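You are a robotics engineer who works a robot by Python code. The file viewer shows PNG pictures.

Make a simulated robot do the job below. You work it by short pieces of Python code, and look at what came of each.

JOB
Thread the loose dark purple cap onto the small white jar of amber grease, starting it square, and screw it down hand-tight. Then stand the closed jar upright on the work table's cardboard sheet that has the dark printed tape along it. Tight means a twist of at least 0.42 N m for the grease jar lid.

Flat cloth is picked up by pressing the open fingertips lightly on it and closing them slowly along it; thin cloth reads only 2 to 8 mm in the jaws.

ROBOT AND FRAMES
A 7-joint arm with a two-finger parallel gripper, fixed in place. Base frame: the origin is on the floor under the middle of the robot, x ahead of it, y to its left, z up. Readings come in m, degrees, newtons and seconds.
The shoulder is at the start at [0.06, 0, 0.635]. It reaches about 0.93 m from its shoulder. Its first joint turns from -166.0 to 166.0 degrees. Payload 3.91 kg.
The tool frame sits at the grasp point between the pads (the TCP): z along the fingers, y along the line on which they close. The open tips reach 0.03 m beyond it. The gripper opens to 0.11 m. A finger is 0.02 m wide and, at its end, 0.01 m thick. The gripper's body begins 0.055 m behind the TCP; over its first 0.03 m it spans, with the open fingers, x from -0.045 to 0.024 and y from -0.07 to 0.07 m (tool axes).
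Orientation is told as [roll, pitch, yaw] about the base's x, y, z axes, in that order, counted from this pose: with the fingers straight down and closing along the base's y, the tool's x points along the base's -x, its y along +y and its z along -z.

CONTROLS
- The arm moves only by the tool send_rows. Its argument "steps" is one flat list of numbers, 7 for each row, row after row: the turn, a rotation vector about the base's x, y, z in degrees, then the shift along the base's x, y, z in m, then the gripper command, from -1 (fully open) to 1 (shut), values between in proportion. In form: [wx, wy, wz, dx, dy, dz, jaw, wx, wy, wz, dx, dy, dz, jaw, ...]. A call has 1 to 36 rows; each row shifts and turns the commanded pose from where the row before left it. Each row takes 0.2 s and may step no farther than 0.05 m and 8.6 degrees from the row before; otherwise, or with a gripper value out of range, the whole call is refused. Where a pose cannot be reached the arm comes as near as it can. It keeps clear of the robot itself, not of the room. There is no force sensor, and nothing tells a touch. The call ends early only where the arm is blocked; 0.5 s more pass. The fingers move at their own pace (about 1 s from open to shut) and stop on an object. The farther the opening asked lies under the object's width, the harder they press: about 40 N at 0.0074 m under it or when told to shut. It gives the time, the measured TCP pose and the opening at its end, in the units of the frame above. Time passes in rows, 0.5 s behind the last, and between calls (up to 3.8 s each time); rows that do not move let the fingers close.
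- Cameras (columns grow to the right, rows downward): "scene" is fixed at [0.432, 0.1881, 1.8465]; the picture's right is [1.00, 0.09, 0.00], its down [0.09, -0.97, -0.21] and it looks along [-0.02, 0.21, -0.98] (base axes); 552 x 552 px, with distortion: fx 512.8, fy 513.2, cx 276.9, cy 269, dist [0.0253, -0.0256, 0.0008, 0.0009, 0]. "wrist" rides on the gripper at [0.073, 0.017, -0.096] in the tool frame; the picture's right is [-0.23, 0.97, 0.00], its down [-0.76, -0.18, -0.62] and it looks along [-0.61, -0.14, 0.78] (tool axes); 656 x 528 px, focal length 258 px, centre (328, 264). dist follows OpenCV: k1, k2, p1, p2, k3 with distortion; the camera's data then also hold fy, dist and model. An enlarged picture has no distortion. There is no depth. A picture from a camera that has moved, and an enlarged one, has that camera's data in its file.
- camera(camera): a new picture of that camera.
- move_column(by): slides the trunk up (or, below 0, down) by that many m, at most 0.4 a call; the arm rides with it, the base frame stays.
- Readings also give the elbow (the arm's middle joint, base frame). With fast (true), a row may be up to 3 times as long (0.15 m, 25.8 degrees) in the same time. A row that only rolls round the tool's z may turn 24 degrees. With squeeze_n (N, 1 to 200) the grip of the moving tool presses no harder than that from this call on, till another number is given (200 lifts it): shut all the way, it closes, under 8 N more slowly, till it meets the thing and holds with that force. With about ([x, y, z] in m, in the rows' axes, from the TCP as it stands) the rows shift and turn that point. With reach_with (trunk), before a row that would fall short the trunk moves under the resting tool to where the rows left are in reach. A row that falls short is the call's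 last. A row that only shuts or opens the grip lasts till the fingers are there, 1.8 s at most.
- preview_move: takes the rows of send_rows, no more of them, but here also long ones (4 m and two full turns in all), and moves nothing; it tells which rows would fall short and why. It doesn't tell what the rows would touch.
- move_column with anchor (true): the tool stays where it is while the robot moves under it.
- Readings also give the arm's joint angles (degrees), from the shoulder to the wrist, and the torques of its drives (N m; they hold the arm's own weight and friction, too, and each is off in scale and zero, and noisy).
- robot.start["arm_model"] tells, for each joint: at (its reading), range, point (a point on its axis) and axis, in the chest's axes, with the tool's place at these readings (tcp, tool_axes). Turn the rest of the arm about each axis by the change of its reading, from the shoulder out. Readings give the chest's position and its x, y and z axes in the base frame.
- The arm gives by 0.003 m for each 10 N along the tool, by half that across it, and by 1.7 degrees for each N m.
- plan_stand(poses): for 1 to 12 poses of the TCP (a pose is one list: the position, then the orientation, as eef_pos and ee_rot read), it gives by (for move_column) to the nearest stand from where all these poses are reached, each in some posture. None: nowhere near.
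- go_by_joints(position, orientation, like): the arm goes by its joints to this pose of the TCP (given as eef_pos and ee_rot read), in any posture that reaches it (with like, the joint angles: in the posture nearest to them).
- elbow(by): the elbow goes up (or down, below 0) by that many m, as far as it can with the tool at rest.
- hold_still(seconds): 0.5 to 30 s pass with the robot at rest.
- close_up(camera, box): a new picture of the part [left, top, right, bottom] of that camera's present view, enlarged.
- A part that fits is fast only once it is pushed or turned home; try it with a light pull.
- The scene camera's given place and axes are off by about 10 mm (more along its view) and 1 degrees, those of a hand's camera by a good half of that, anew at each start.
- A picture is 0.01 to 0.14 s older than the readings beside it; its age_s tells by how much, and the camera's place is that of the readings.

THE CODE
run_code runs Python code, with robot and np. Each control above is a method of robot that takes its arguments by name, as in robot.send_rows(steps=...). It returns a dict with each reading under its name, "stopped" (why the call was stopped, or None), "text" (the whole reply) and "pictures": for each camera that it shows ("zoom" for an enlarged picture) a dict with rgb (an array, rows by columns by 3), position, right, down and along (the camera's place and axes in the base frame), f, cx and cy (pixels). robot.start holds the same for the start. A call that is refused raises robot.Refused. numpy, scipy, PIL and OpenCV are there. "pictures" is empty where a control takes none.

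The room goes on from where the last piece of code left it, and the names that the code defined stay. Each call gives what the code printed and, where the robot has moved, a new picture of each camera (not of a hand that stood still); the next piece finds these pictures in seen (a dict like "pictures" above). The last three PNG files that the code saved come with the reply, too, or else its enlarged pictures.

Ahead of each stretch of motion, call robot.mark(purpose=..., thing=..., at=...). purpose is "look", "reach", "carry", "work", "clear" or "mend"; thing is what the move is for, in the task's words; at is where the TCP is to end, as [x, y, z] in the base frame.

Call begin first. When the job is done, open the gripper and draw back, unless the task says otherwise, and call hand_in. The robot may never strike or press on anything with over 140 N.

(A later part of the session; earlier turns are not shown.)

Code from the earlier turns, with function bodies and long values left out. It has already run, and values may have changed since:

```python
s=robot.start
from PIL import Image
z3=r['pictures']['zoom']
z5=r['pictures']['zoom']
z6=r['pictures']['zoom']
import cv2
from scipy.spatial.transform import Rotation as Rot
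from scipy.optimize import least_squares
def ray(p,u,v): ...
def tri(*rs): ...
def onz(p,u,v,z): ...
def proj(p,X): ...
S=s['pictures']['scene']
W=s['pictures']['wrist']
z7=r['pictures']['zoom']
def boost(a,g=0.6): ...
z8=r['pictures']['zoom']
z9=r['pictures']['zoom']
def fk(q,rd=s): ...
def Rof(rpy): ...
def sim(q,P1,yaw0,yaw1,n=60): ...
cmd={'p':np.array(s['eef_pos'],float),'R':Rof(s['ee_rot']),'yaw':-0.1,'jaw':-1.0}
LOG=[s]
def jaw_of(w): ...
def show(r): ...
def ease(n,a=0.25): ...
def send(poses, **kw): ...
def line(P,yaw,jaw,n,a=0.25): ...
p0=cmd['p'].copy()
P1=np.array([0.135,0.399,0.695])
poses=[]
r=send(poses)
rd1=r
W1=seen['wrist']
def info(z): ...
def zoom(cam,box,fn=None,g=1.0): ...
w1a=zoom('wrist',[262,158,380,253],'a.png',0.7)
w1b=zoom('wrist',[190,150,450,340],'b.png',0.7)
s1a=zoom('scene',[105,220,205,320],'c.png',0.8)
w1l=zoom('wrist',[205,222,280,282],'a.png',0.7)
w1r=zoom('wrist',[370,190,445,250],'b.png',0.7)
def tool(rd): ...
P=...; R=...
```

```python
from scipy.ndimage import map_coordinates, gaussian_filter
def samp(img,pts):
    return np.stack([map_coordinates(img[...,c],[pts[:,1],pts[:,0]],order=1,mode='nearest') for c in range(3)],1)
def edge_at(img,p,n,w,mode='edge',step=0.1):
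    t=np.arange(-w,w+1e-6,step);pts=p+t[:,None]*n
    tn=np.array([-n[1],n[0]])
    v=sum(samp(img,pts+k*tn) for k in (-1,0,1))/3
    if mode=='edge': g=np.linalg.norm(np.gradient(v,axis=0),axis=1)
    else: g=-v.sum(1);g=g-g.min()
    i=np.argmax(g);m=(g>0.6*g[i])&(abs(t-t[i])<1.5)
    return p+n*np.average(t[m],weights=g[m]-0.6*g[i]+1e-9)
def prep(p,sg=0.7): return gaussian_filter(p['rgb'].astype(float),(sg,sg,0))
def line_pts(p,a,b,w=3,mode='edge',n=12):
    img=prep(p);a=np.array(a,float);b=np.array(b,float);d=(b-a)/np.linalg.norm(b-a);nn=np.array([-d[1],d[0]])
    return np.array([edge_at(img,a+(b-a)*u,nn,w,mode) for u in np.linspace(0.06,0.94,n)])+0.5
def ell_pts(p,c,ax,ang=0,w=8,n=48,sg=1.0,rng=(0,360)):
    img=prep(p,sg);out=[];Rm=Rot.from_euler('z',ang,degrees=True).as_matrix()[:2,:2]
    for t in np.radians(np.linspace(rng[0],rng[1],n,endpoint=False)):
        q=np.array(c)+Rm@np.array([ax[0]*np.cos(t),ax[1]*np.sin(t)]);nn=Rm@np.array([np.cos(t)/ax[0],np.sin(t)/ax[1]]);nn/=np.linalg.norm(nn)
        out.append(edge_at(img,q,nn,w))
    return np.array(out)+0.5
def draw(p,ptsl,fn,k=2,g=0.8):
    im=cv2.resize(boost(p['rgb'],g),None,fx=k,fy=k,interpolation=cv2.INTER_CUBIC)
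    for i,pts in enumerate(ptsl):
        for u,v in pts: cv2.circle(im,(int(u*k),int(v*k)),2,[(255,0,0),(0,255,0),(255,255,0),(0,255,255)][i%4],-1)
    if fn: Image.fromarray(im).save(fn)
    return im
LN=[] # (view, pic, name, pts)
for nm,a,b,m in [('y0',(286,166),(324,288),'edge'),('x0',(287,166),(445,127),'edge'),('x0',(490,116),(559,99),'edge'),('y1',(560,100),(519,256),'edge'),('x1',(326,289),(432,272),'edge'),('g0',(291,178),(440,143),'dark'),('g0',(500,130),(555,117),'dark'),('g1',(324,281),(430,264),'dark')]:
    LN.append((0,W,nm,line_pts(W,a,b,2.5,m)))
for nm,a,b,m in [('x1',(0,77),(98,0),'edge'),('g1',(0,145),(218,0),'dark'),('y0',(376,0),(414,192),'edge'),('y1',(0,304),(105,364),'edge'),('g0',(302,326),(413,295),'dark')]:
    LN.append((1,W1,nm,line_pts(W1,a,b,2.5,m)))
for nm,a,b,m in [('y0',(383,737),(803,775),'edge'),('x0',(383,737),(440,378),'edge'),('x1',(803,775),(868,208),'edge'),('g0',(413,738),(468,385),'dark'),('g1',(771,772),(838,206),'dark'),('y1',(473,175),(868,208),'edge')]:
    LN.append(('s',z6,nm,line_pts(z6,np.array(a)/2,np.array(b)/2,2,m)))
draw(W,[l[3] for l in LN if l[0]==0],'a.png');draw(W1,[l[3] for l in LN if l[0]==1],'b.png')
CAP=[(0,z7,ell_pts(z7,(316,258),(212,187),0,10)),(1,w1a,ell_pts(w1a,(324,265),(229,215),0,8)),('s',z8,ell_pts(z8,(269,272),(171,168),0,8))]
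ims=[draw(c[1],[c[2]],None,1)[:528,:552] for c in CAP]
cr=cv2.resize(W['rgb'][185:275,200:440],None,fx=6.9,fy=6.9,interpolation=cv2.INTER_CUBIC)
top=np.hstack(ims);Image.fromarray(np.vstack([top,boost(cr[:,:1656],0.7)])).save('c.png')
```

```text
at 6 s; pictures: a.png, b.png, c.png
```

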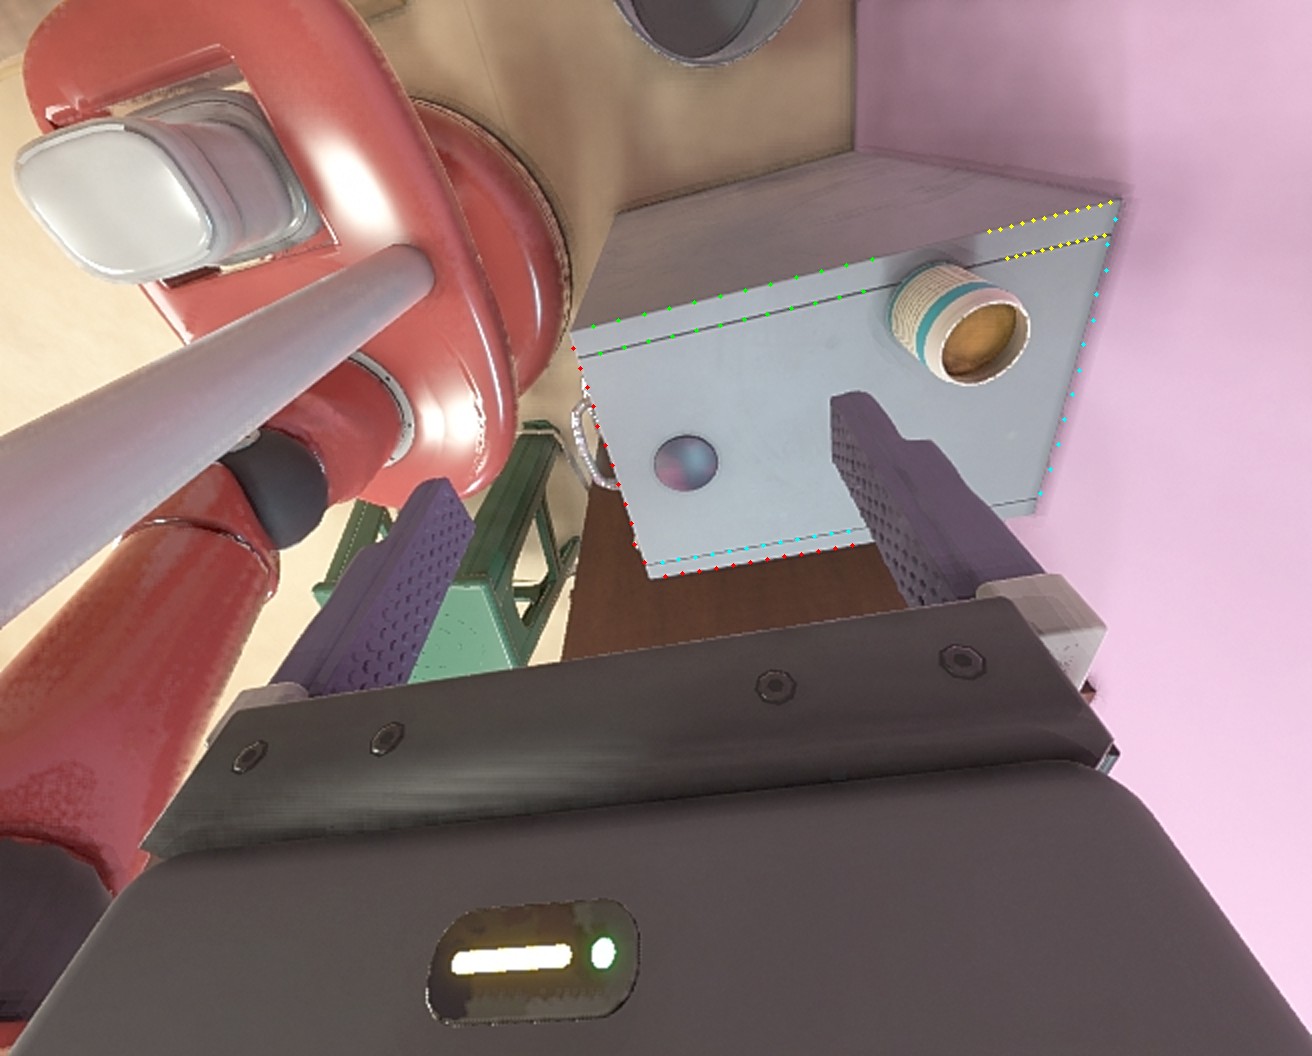

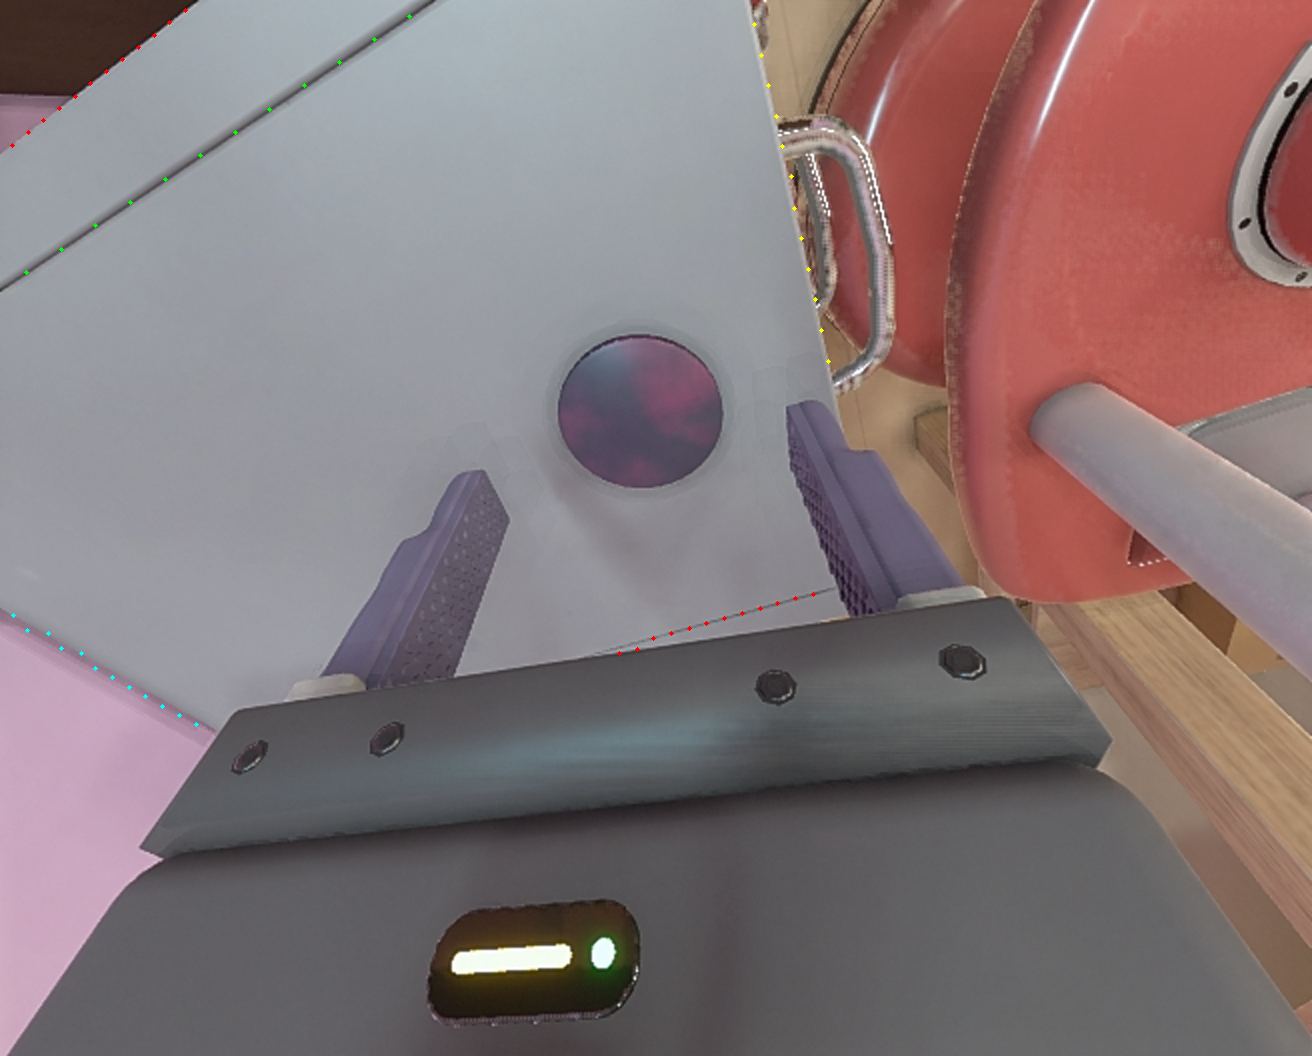

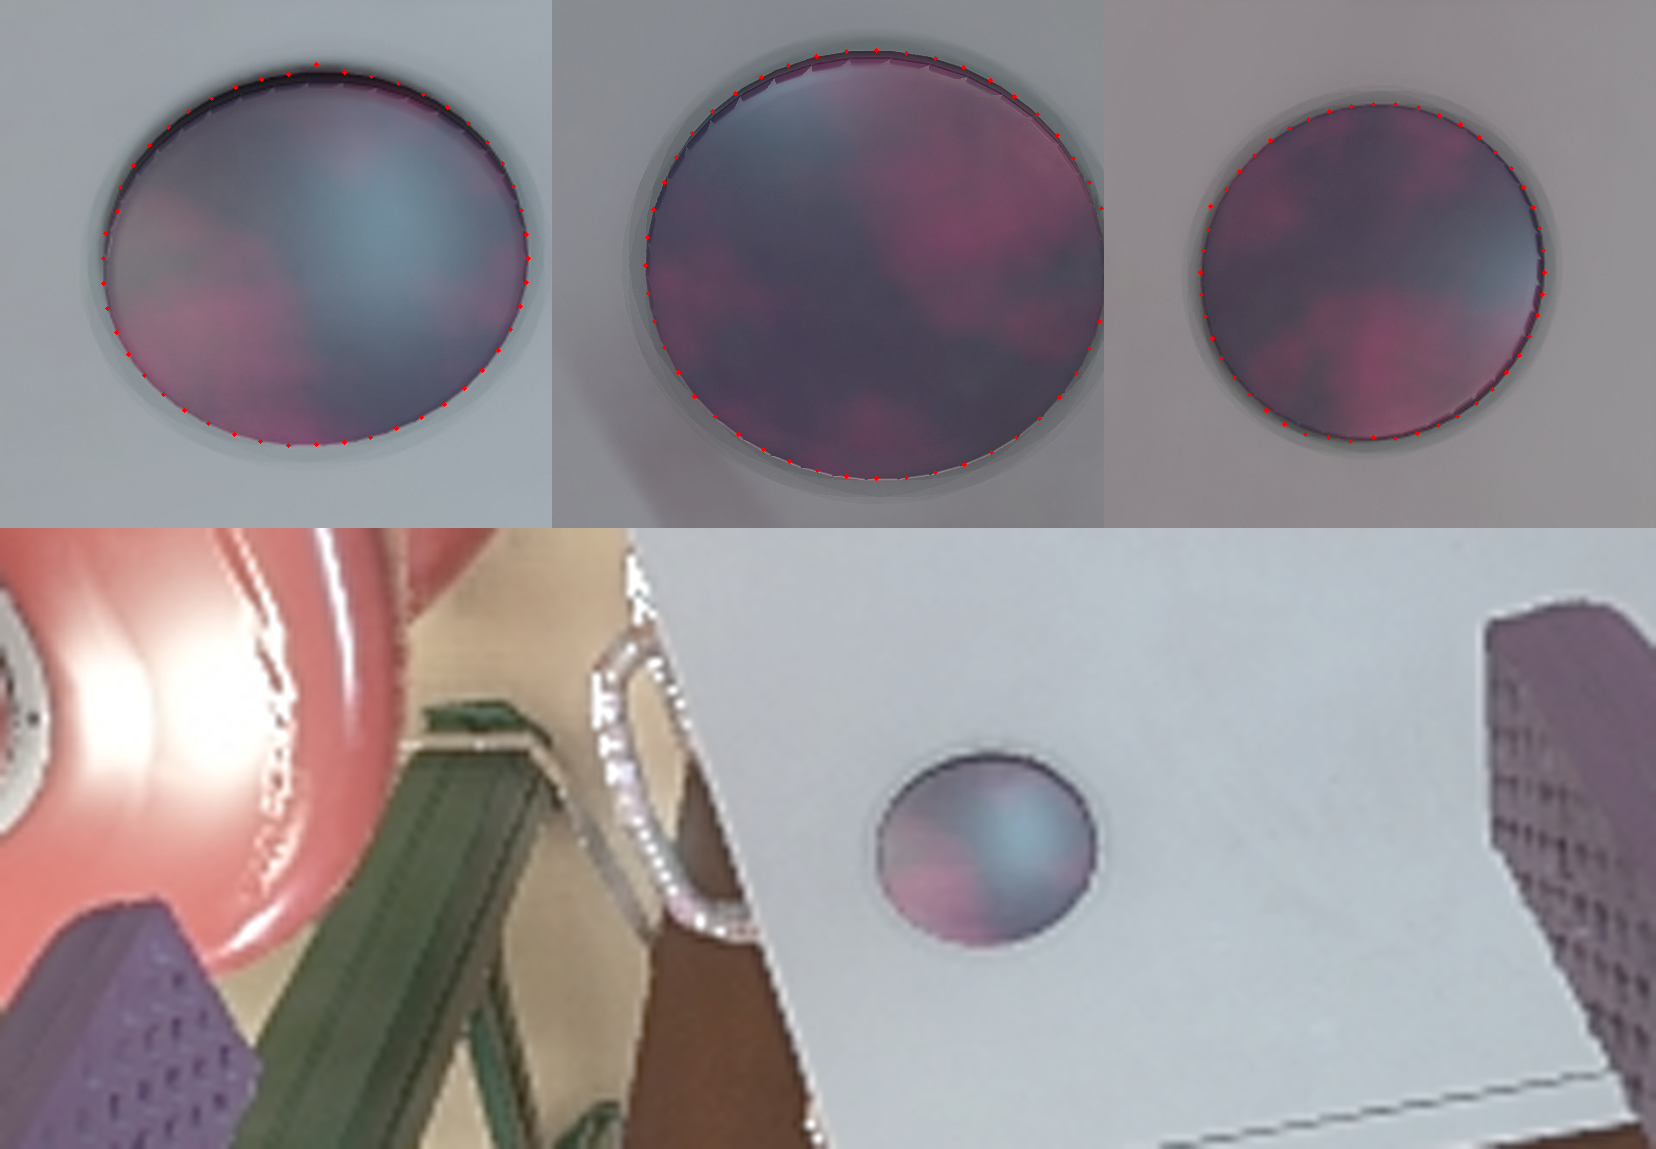

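```python
RIM=[(0,z3,np.array([(284,360),(290,320),(312,281),(345,249),(385,227),(420,221),(455,228),(476,249),(484,280),(476,318),(452,356),(415,388),(380,403),(348,408),(315,402),(292,385)],float)),
     ('s',z9,np.array([(93,215),(100,168),(128,122),(175,91),(230,80),(283,93),(322,123),(343,165),(345,205),(331,248),(295,291),(250,313),(205,319),(160,311),(122,286),(100,252)],float))]
def refine(p,pts,w=3,sg=0.8):
    img=prep(p,sg);c=pts.mean(0);out=[]
    for i,q in enumerate(pts):
        t=pts[(i+1)%len(pts)]-pts[i-1];t/=np.linalg.norm(t);out.append(edge_at(img,q,np.array([-t[1],t[0]]),w))
    return np.array(out)+0.5
RIM=[(v,p,refine(p,pts)) for v,p,pts in RIM]
FING=[(0,W,0.1101,1,-1,(223.3,238.6)),(0,W,0.1101,-1,-1,(238.1,262.8)),(0,W,0.1101,1,1,(415.1,198.8)),(0,W,0.1101,-1,1,(416.1,230.5)),
      (1,w1l,0.0864,1,-1,(323,109)),(1,w1l,0.0864,-1,-1,(439,337)),(1,w1r,0.0864,1,1,(201,117))]
def camR(p):
    M=np.array([p['right'],p['down'],p['along']]).T
    U,_,Vt=np.linalg.svd(M);return U@Vt
# nominal mount
Rm0=Rot.from_matrix([Rof(s['ee_rot']).T@camR(W),Rof(rd1['ee_rot']).T@camR(W1)]).mean().as_matrix();tm0=np.array([0.073,0.017,-0.096])
VIEWS={0:(s,W),1:(rd1,W1)}
class Par:
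    def __init__(s): s.n=[];s.x=[];s.sg=[];s.ix={}
    def add(s,n,x,sg):
        x=np.atleast_1d(np.array(x,float));s.ix[n]=slice(len(s.x),len(s.x)+len(x));s.x+=list(x);s.sg+=list(np.broadcast_to(sg,x.shape))
    def d(s,x): return {k:(x[v] if v.stop-v.start>1 else x[v][0]) for k,v in s.ix.items()}
def toolpose(v,D):
    rd,p=VIEWS[v];Rc=camR(p);Rt=Rc@Rm0.T;Pt=p['position']-Rt@tm0
    return Pt+D.get('vp%s'%v,0),Rot.from_rotvec(D.get('vr%s'%v,np.zeros(3))).as_matrix()@Rt
def mount(D): return tm0+D['mt'],Rot.from_rotvec(D['mr']).as_matrix()@Rm0
def cam(v,D):
    if v=='s': return S['position']+D['st'],Rot.from_rotvec(D['sr']).as_matrix()@camR(S)
    P,R=toolpose(v,D);t,M=mount(D);return P+R@t,R@M
def dirs(p,pts,D=None,v=None):
    pts=np.atleast_2d(np.array(pts,float));k=1.0
    if D is not None: k=1+(D['sf'] if v=='s' else D['wf'])
    return np.c_[(pts[:,0]-p['cx'])/p['f']/k,(pts[:,1]-p['cy'])/p['f']/k,np.ones(len(pts))]
def hit(v,p,pts,z,D):
    o,R=cam(v,D);d=dirs(p,pts,D,v)@R.T;t=(z-o[2])/d[:,2];return o+d*t[:,None],t
def pxs(v,p): # angular sigma
    return max(0.5/p['f'],0.25/(513 if v=='s' else 258)*0.6)
def resid(x,PR,parts=False):
    D=PR.d(x);out={'prior':(x-np.array(PR.x))/np.array(PR.sg)}
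    c,sn=np.cos(D['cyaw']),np.sin(D['cyaw'])
    for i,(v,p,nm,pts) in enumerate(LN):
        X,t=hit(v,p,pts,D['zt'],D);u=(X[:,0]*c+X[:,1]*sn) if nm[0] in 'xg' else (-X[:,0]*sn+X[:,1]*c)
        out['L%d_%s_%s'%(i,v,nm)]=(u-D[nm])/(np.hypot(t*pxs(v,p)*1.3,0.0003 if nm[0]=='g' else 0.0008)*2)
    for v,p,pts in CAP:
        a,t=hit(v,p,pts,D['zt'],D);b,t=hit(v,p,pts,D['zt']+D['ch'],D)
        d=np.minimum(np.linalg.norm(a[:,:2]-D['cap'],axis=1),np.linalg.norm(b[:,:2]-D['cap'],axis=1))
        out['cap%s'%v]=(d-D['cr'])/(t*pxs(v,p)*1.5)
    for v,p,pts in RIM:
        a,t=hit(v,p,pts,D['jz'],D)
        out['rim%s'%v]=(np.linalg.norm(a[:,:2]-D['jar'],axis=1)-D['jr'])/(t*pxs(v,p)*1.5)
    t,M=mount(D);f=[]
    for v,p,w,sx,sy,uv in FING:
        X=M.T@(np.array([sx*D['fa'],sy*(w/2+D['fd']),D['fz']])-t)
        f+=list((X[:2]/X[2]-dirs(p,uv,D,v)[0,:2])/(0.5/258))
    out['fing']=np.array(f)
    for g in EXTRA: out.update(g(D))
    return out if parts else np.concatenate(list(out.values()))
EXTRA=[]
def mkpar():
    PR=Par()
    PR.add('mt',[0,0,0],0.005);PR.add('mr',[0,0,0],np.radians(0.6));PR.add('st',[0,0,0],0.012);PR.add('sr',[0,0,0],np.radians(1));PR.add('wf',0,0.003);PR.add('sf',0,0.003)
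    for v in VIEWS: PR.add('vp%s'%v,[0,0,0],0.0006);PR.add('vr%s'%v,[0,0,0],np.radians(0.12))
    for k,val in dict(zt=0.615,x0=0,x1=0.277,g0=0.018,g1=0.259,y0=0.333,y1=0.736,cyaw=0,ch=0.006,cr=0.03,jz=0.70,jr=0.027).items(): PR.add(k,val,1)
    PR.add('cap',[0.133,0.4],1);PR.add('jar',[0.04,0.61],1);PR.add('fa',0.01,0.001);PR.add('fd',0.0003,0.0006);PR.add('fz',0.03,0.0007)
    return PR
def solve(PR,verbose=True):
    o=least_squares(resid,np.array(PR.x),args=(PR,),loss='soft_l1',x_scale=0.001)
    D=PR.d(o.x);sd=PR.d(np.sqrt(np.diag(np.linalg.pinv(o.jac.T@o.jac))))
    if verbose:
        for k in D: print(k,np.round(D[k],4),'+-',np.round(sd[k],4))
        print({k:round(float(np.sqrt(np.mean(v**2))),2) for k,v in resid(o.x,PR,True).items()})
    return D
D=solve(mkpar())
for v in VIEWS: print(v,toolpose(v,D)[0],VIEWS[v][0]['eef_pos'])
```

```text
mt [ 0.0044  0.0058 -0.0036] +- [0.001  0.0005 0.0014]
mr [-0.0044  0.0017 -0.0034] +- [0.002  0.0028 0.0029]
st [-0.0017  0.0006 -0.0014] +- [0.0085 0.0077 0.0063]
sr [-0.0022  0.005   0.0019] +- [0.006  0.007  0.0042]
wf 0.0016 +- 0.0032
sf -0.0001 +- 0.0029
vp0 [-0.0003 -0.0006 -0.0003] +- [0.0007 0.0008 0.0007]
vr0 [-0.0001  0.0001 -0.0011] +- [0.0019 0.0019 0.0021]
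vp1 [0.0003 0.0006 0.0003] +- [0.0007 0.0008 0.0007]
vr1 [-0.0005 -0.0001  0.    ] +- [0.002  0.0019 0.0019]
zt 0.6197 +- 0.0014
x0 -0.0094 +- 0.0018
x1 0.2691 +- 0.0019
g0 0.012 +- 0.0018
g1 0.2477 +- 0.0019
y0 0.334 +- 0.001
y1 0.7338 +- 0.0018
cyaw 0.0003 +- 0.0037
ch 0.0022 +- 0.0003
cr 0.03 +- 0.0001
jz 0.7079 +- 0.0016
jr 0.0265 +- 0.0002
cap [0.1294 0.402 ] +- [0.0007 0.0008]
jar [0.033 0.609] +- [0.001  0.0012]
fa 0.0099 +- 0.0002
fd 0.0006 +- 0.0005
fz 0.0301 +- 0.0007
{'prior': 0.39, 'L0_0_y0': 0.4, 'L1_0_x0': 0.1, 'L2_0_x0': 0.03, 'L3_0_y1': 0.84, 'L4_0_x1': 0.24, 'L5_0_g0': 0.15, 'L6_0_g0': 0.13, 'L7_0_g1': 0.3, 'L8_1_x1': 0.03, 'L9_1_g1': 0.04, 'L10_1_y0': 0.15, 'L11_1_y1': 1.34, 'L12_1_g0': 1.13, 'L13_s_y0': 0.14, 'L14_s_x0': 0.11, 'L15_s_x1': 0.2, 'L16_s_g0': 0.15, 'L17_s_g1': 0.21, 'L18_s_y1': 0.54, 'cap0': 0.56, 'cap1': 0.73, 'caps': 0.44, 'rim0': 1.07, 'rims': 0.99, 'fing': 0.69}
0 [-0.0474  0.4075  0.936 ] [-0.047, 0.4056, 0.9357]
1 [0.1348 0.4    0.6946] [0.1352, 0.3976, 0.694]
at 6 s; pictures: none, as the robot has not moved
```

```python
robot.mark(purpose='reach',thing='dark purple cap',at=[0.1296,0.401,0.6495])
p0=cmd['p'].copy();P1=np.array([0.1296,0.401,0.6495]);poses=[]
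for u in ease(7,0.4):
    uxy=min(1,u*1.6)
    poses.append((p0+(P1-p0)*np.array([uxy,uxy,u]),170,jaw_of(0.086-0.012*u)))
rd2=send(poses)
W2=robot.camera(camera='wrist')['pictures']['wrist']
w2a=zoom('wrist',[235,160,405,297],'a.png',0.7)
info(W2);info(w2a)
```

```text
clock 8.1
  eef_pos [0.1312, 0.3993, 0.6498]
  ee_rot [-0.1, -0.2, 170.1]
  width 0.0745
  joint angles [-48.2, 9.0, 34.8, 113.3, -5.8, 59.1, -84.5]
  joint torques [0.18, -11.06, 1.15, -8.03, 0.06, -0.17, 0.11]
  stopped None
  cmd [0.1296 0.401  0.6495] 170  meas-cmd mm [ 1.6 -1.7  0.3] rot err [0.13 0.18 0.1 ]
{'position': array([0.2002, 0.3724, 0.7465]), 'right': array([-0.3914, -0.9201, -0.0013]), 'down': array([-0.7189,  0.305 ,  0.6246]), 'along': array([-0.5744,  0.2454, -0.7809]), 'f': 258.1, 'cx': 328.0, 'cy': 264.0, 'age_s': 0.062, 'rgb': (528, 656, 3)}
{'position': array([0.2002, 0.3724, 0.7465]), 'right': array([-0.3914, -0.9201, -0.0013]), 'down': array([-0.7189,  0.305 ,  0.6246]), 'along': array([-0.5744,  0.2454, -0.7809]), 'f': 994.9, 'cx': 358.8, 'cy': 400.8, 'age_s': 0.062, 'rgb': (528, 656, 3)}
at 8 s; pictures: scene, wrist, a.png
```

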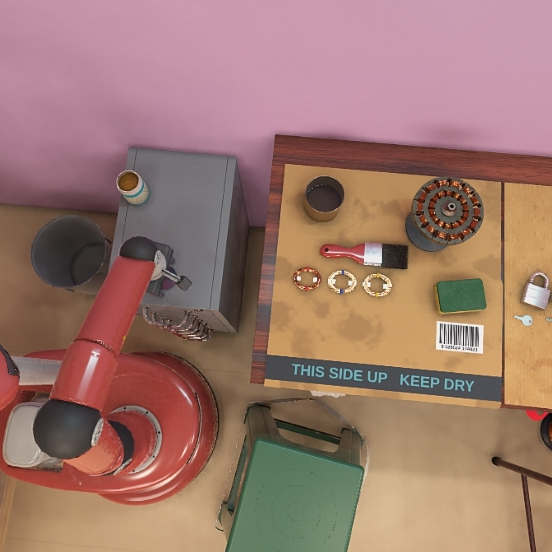

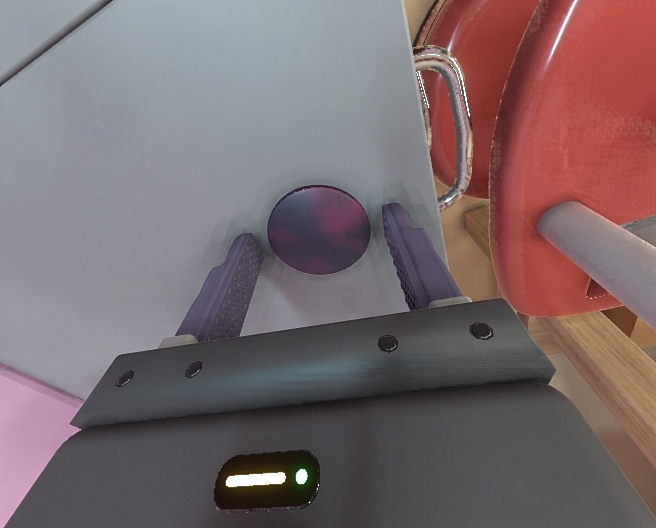

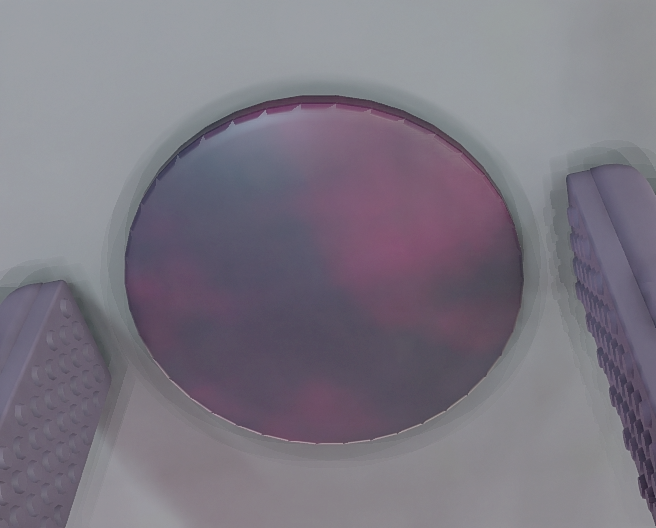

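```python
VIEWS[2]=(rd2,W2)
CAP.append((2,w2a,ell_pts(w2a,(324,269),(199,174),-3,8)))
for nm,a,b,m in [('g1',(0,85),(111,0),'dark'),('y0',(403,0),(441,245),'edge')]:
    LN.append((2,W2,nm,line_pts(W2,a,b,2.5,m)))
LN=[l for l in LN if not (l[0]==1 and l[2] in('y1',))]
FING+= [(2,w2a,0.0745,1,-1,(64,279)),(2,w2a,0.0745,-1,-1,(112,377)),(2,w2a,0.0745,1,1,(566,175))]
D=solve(mkpar())
for v in VIEWS: print(v,toolpose(v,D)[0],VIEWS[v][0]['eef_pos'])
P,R=toolpose(2,D);print('cap base in tool',R.T@(np.r_[D['cap'],D['zt']]-P))
draw(w2a,[CAP[-1][2]],'a.png',2,0.6);
w2b=zoom('wrist',[285,175,355,215],'b.png',0.5)
```

```text
mt [ 0.0047  0.0061 -0.0037] +- [0.0009 0.0005 0.0013]
mr [-0.003  -0.0002 -0.0031] +- [0.0023 0.0026 0.0026]
st [0.0009 0.002  0.0004] +- [0.0086 0.008  0.006 ]
sr [-0.0035  0.006   0.0026] +- [0.0062 0.007  0.004 ]
wf 0.001 +- 0.0029
sf -0.0002 +- 0.0029
vp0 [-0.0003 -0.0004 -0.0004] +- [0.0007 0.0007 0.0007]
vr0 [ 0.0001  0.0005 -0.0007] +- [0.0019 0.0019 0.0019]
vp1 [0.0012 0.0004 0.0001] +- [0.0006 0.0005 0.0004]
vr1 [0.0001 0.0001 0.0002] +- [0.0019 0.0019 0.0019]
vp2 [-0.0003 -0.      0.0002] +- [0.0006 0.0005 0.0005]
vr2 [-0.0003  0.0002 -0.0003] +- [0.0019 0.0019 0.002 ]
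zt 0.6195 +- 0.0012
x0 -0.0089 +- 0.0017
x1 0.2702 +- 0.0018
g0 0.0124 +- 0.0016
g1 0.2487 +- 0.0017
y0 0.3339 +- 0.0007
y1 0.734 +- 0.0016
cyaw 0.0006 +- 0.0034
ch 0.0023 +- 0.0003
cr 0.0301 +- 0.0001
jz 0.7075 +- 0.0015
jr 0.0266 +- 0.0001
cap [0.13   0.4019] +- [0.0007 0.0005]
jar [0.0334 0.6094] +- [0.001 0.001]
fa 0.0098 +- 0.0002
fd 0.0007 +- 0.0004
fz 0.0301 +- 0.0007
{'prior': 0.44, 'L0_0_y0': 0.42, 'L1_0_x0': 0.1, 'L2_0_x0': 0.03, 'L3_0_y1': 0.88, 'L4_0_x1': 0.2, 'L5_0_g0': 0.12, 'L6_0_g0': 0.11, 'L7_0_g1': 0.24, 'L8_1_x1': 0.03, 'L9_1_g1': 0.11, 'L10_1_y0': 0.16, 'L11_1_g0': 1.18, 'L12_s_y0': 0.16, 'L13_s_x0': 0.12, 'L14_s_x1': 0.17, 'L15_s_g0': 0.2, 'L16_s_g1': 0.22, 'L17_s_y1': 0.5, 'L18_2_g1': 0.09, 'L19_2_y0': 0.29, 'cap0': 0.57, 'cap1': 0.72, 'caps': 0.44, 'cap2': 0.81, 'rim0': 1.06, 'rims': 0.99, 'fing': 0.64}
0 [-0.0474  0.4077  0.936 ] [-0.047, 0.4056, 0.9357]
1 [0.1356 0.3998 0.6944] [0.1352, 0.3976, 0.694]
2 [0.1309 0.4019 0.6508] [0.1312, 0.3993, 0.6498]
cap base in tool [-0.0009  0.0001  0.0313]
at 8 s; pictures: a.png, b.png
```

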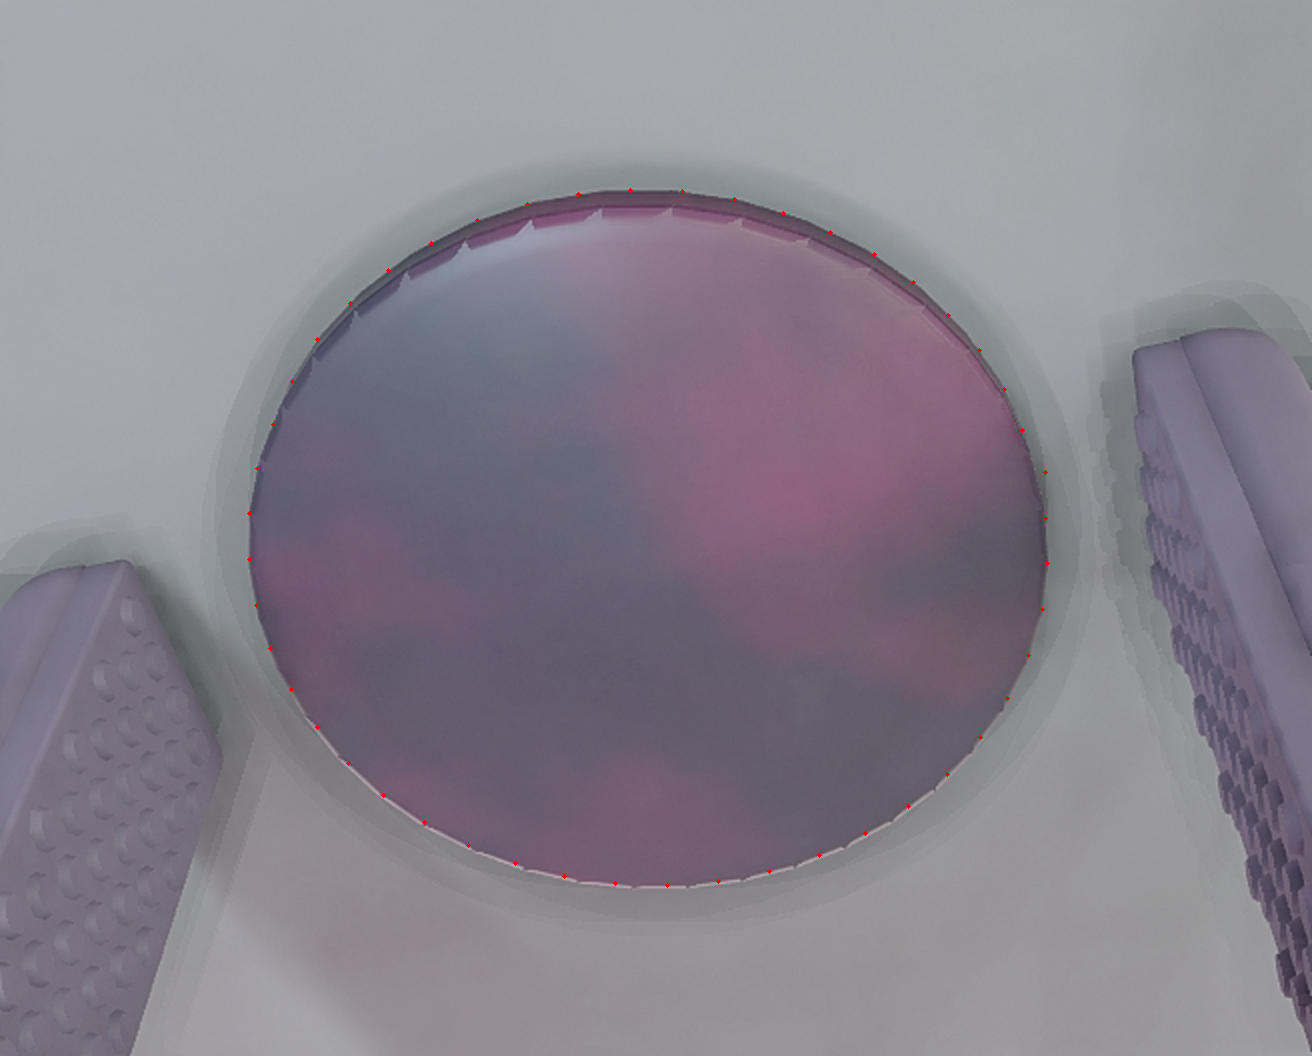

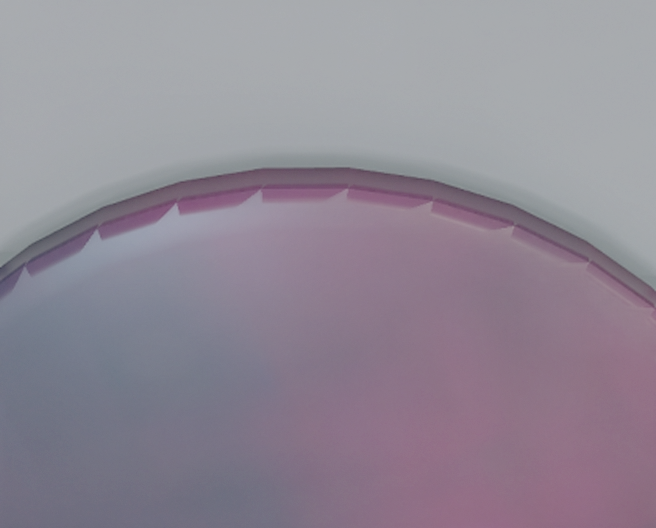

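```python
robot.mark(purpose='reach',thing='dark purple cap',at=[0.1288,0.401,0.647])
rd3=send(line([0.1288,0.4011,0.6467],170,jaw_of(0.070),2,0))
W3=robot.camera(camera='wrist')['pictures']['wrist']
w3a=zoom('wrist',[235,160,405,297],'a.png',0.7)
def dtool(p):
    Rt=camR(p)@Rm0.T;return p['position']-Rt@tm0
print(dtool(W2),dtool(W3))
def wrench(rd,ref):
    J=fk(np.array(rd['joint angles']),rd)[2];dt=np.array(rd['joint torques'])-np.array(ref['joint torques'])
    return dt,J[2]
print(wrench(rd3,rd2))
```

```text
clock 9.0
  eef_pos [0.1297, 0.4006, 0.6498]
  ee_rot [-0.1, 0.0, 170.1]
  width 0.0703
  joint angles [-48.5, 9.3, 34.9, 113.1, -6.1, 59.3, -84.0]
  joint torques [0.01, -8.87, 1.27, -5.74, 0.29, -0.32, 0.05]
  stopped None
  cmd [0.1288 0.4011 0.6467] 170.0  meas-cmd mm [ 0.9 -0.5  3.1] rot err [ 0.1  -0.02  0.1 ]
[0.1312 0.4019 0.6506] [0.129  0.403  0.6496]
(array([-0.17,  2.19,  0.12,  2.29,  0.23, -0.15, -0.06]), array([-0.0003, -0.3446,  0.0347, -0.3157,  0.0003, -0.0005, -0.    ]))
at 9 s; pictures: scene, wrist, a.png
```

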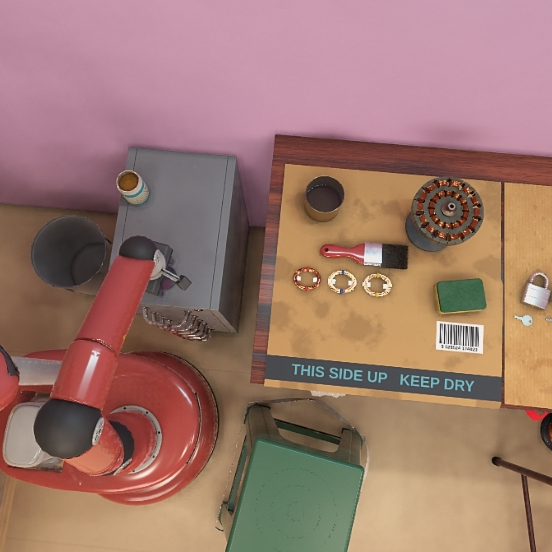

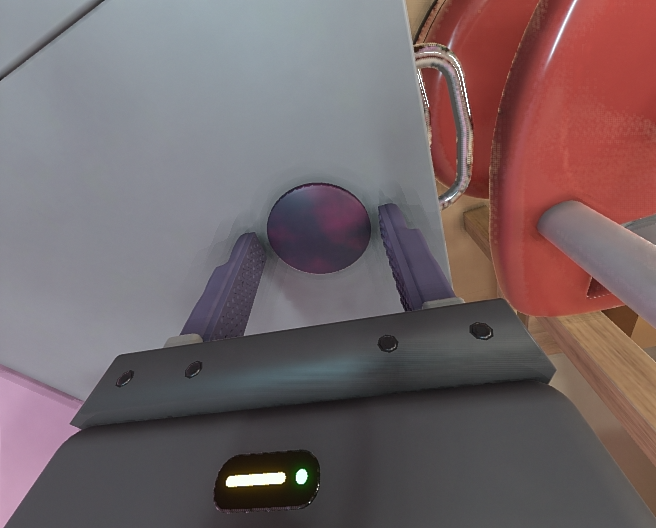

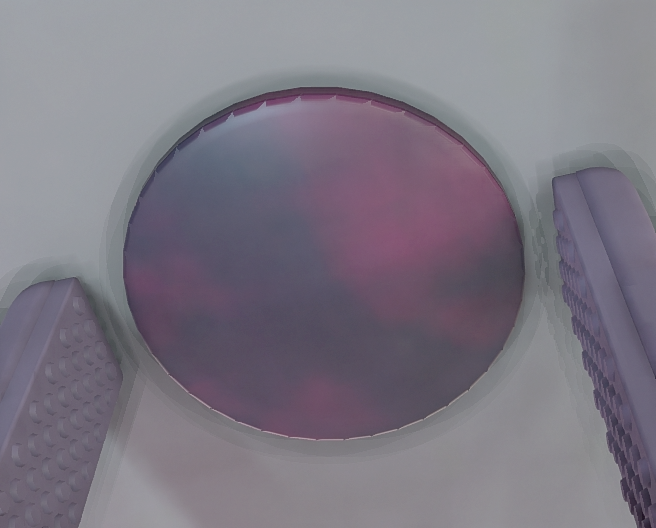

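```python
rd4=send([(cmd['p'].copy(),170,1.0)])
W4=robot.camera(camera='wrist')['pictures']['wrist']
w4a=zoom('wrist',[235,160,405,297],'a.png',0.7)
print(dtool(W4))
```

```text
clock 10.0
  eef_pos [0.1295, 0.4006, 0.6498]
  ee_rot [-0.1, 0.0, 170.1]
  width 0.0576
  joint angles [-48.5, 9.3, 34.9, 113.1, -6.2, 59.3, -83.9]
  joint torques [0.53, -9.17, 1.48, -5.02, 0.18, -0.19, 0.04]
  stopped None
  cmd [0.1288 0.4011 0.6467] 170  meas-cmd mm [ 0.7 -0.5  3.1] rot err [ 0.1  -0.02  0.1 ]
[0.1288 0.4031 0.6496]
at 10 s; pictures: scene, wrist, a.png
```

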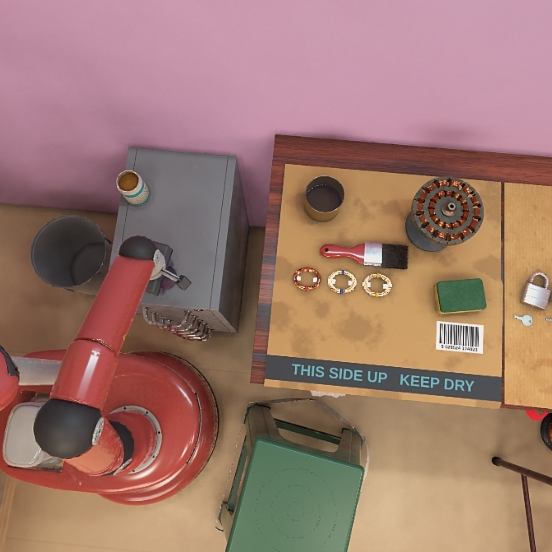

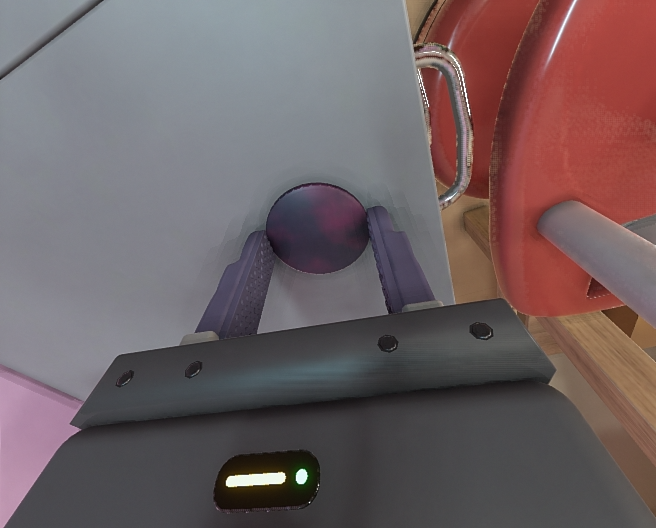

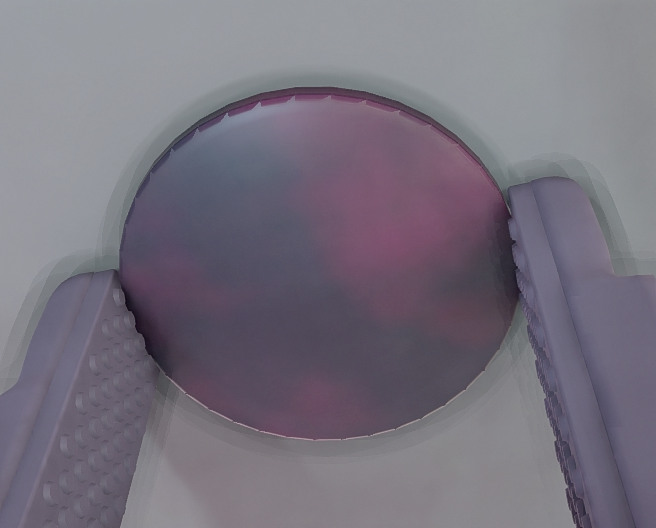

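```python
def bez(ctrl,n,a=0.25):
    ctrl=np.array(ctrl,float);ts=np.linspace(0,1,400)
    from math import comb
    m=len(ctrl)-1;B=np.array([comb(m,i)*ts**i*(1-ts)**(m-i) for i in range(m+1)]).T@ctrl
    L=np.r_[0,np.cumsum(np.linalg.norm(np.diff(B,axis=0),axis=1))];L/=L[-1]
    us=ease(n,a)
    return [np.array([np.interp(u,L,B[:,k]) for k in range(3)]) for u in us],us
robot.mark(purpose='carry',thing='dark purple cap',at=[0.033,0.608,0.738])
p0=cmd['p'].copy();P1=np.array([0.036,0.572,0.768])
pts,us=bez([p0,p0+[0,0,0.11],[0.09,0.47,0.775],P1],18,0.25)
poses=[(p,170+92*np.clip((u-0.06)/0.94,0,1),1.0) for p,u in zip(pts,us)]
rd5=send(poses);print(rd5['text'])
W5=robot.camera(camera='wrist')['pictures']['wrist']
w5a=zoom('wrist',[200,90,440,290],'a.png',0.7)
s5=zoom('scene',[80,140,190,250],'b.png',0.8)
print(dtool(W5))
```

```text
clock 14.0
  eef_pos [0.037, 0.5722, 0.7683]
  ee_rot [0.1, 0.2, -97.9]
  width 0.0576
  joint angles [-68.0, 36.3, 47.6, 59.8, -26.2, 93.1, -154.3]
  joint torques [0.69, -20.83, 3.51, -7.82, 0.04, -0.09, 0.0]
  stopped None
  cmd [0.036 0.572 0.768] 262.0  meas-cmd mm [1.  0.2 0.3] rot err [ 0.18 -0.13  0.1 ]
clock: 14.0
eef_pos: [0.037, 0.5722, 0.7683]
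ee_rot: [0.1, 0.2, -97.9]
width: 0.0576
joint angles: [-68.0, 36.3, 47.6, 59.8, -26.2, 93.1, -154.3]
joint torques: [0.69, -20.83, 3.51, -7.82, 0.04, -0.09, 0.0]
elbow: [0.1255, 0.2344, 0.9192]
joints allow a turn about the tool's z of: [350.0, -20.0]
trunk travel left (down, up): [-0.19, 0.0]
chest position: [-0.0012, 0.0029, 0.6343]
chest axes: [[1.0, 0.0, 0.0002], [0.0, 1.0, -0.0045], [-0.0002, 0.0045, 1.0]]
[0.0365 0.5737 0.7679]
at 14 s; pictures: scene, wrist, a.png, b.png
```

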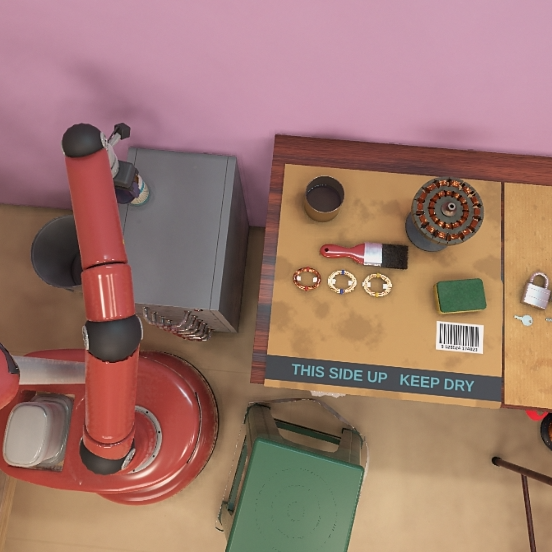

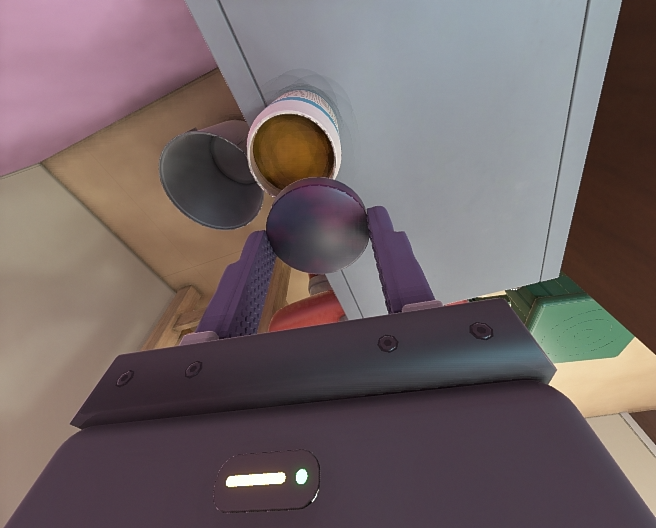

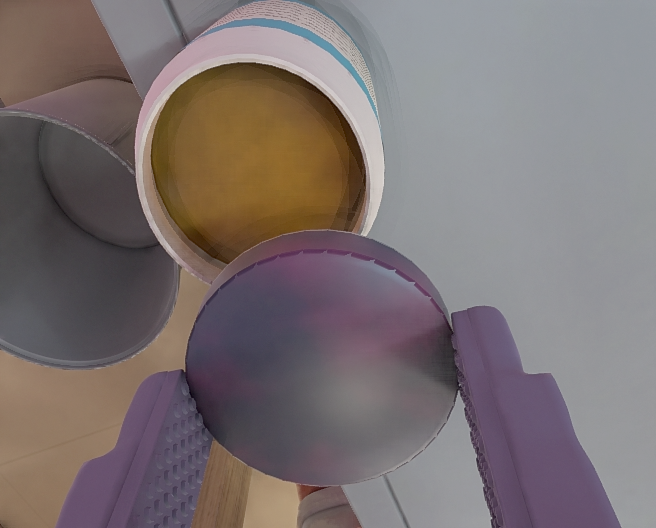

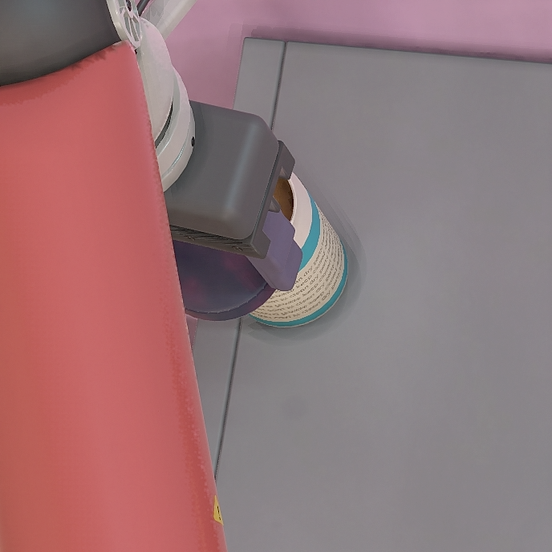

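```python
w5j=zoom('wrist',[225,85,365,198],'a.png',0.9)
w5c=zoom('wrist',[255,170,385,275],'b.png',0.6)
info(w5j);info(w5c)
Image.fromarray(W5['rgb']).resize((1312,1056),Image.LANCZOS).save('c.png')
```

```text
{'position': array([0.0631, 0.6433, 0.8643]), 'right': array([ 0.9335, -0.3585,  0.0014]), 'down': array([-0.282 , -0.732 ,  0.6201]), 'along': array([-0.2214, -0.5793, -0.7845]), 'f': 1206.2, 'cx': 482.2, 'cy': 836.4, 'age_s': 0.093, 'rgb': (528, 656, 3)}
{'position': array([0.0631, 0.6433, 0.8643]), 'right': array([ 0.9335, -0.3585,  0.0014]), 'down': array([-0.282 , -0.732 ,  0.6201]), 'along': array([-0.2214, -0.5793, -0.7845]), 'f': 1298.1, 'cx': 368.2, 'cy': 472.7, 'age_s': 0.093, 'rgb': (528, 656, 3)}
at 14 s; pictures: a.png, b.png, c.png
```

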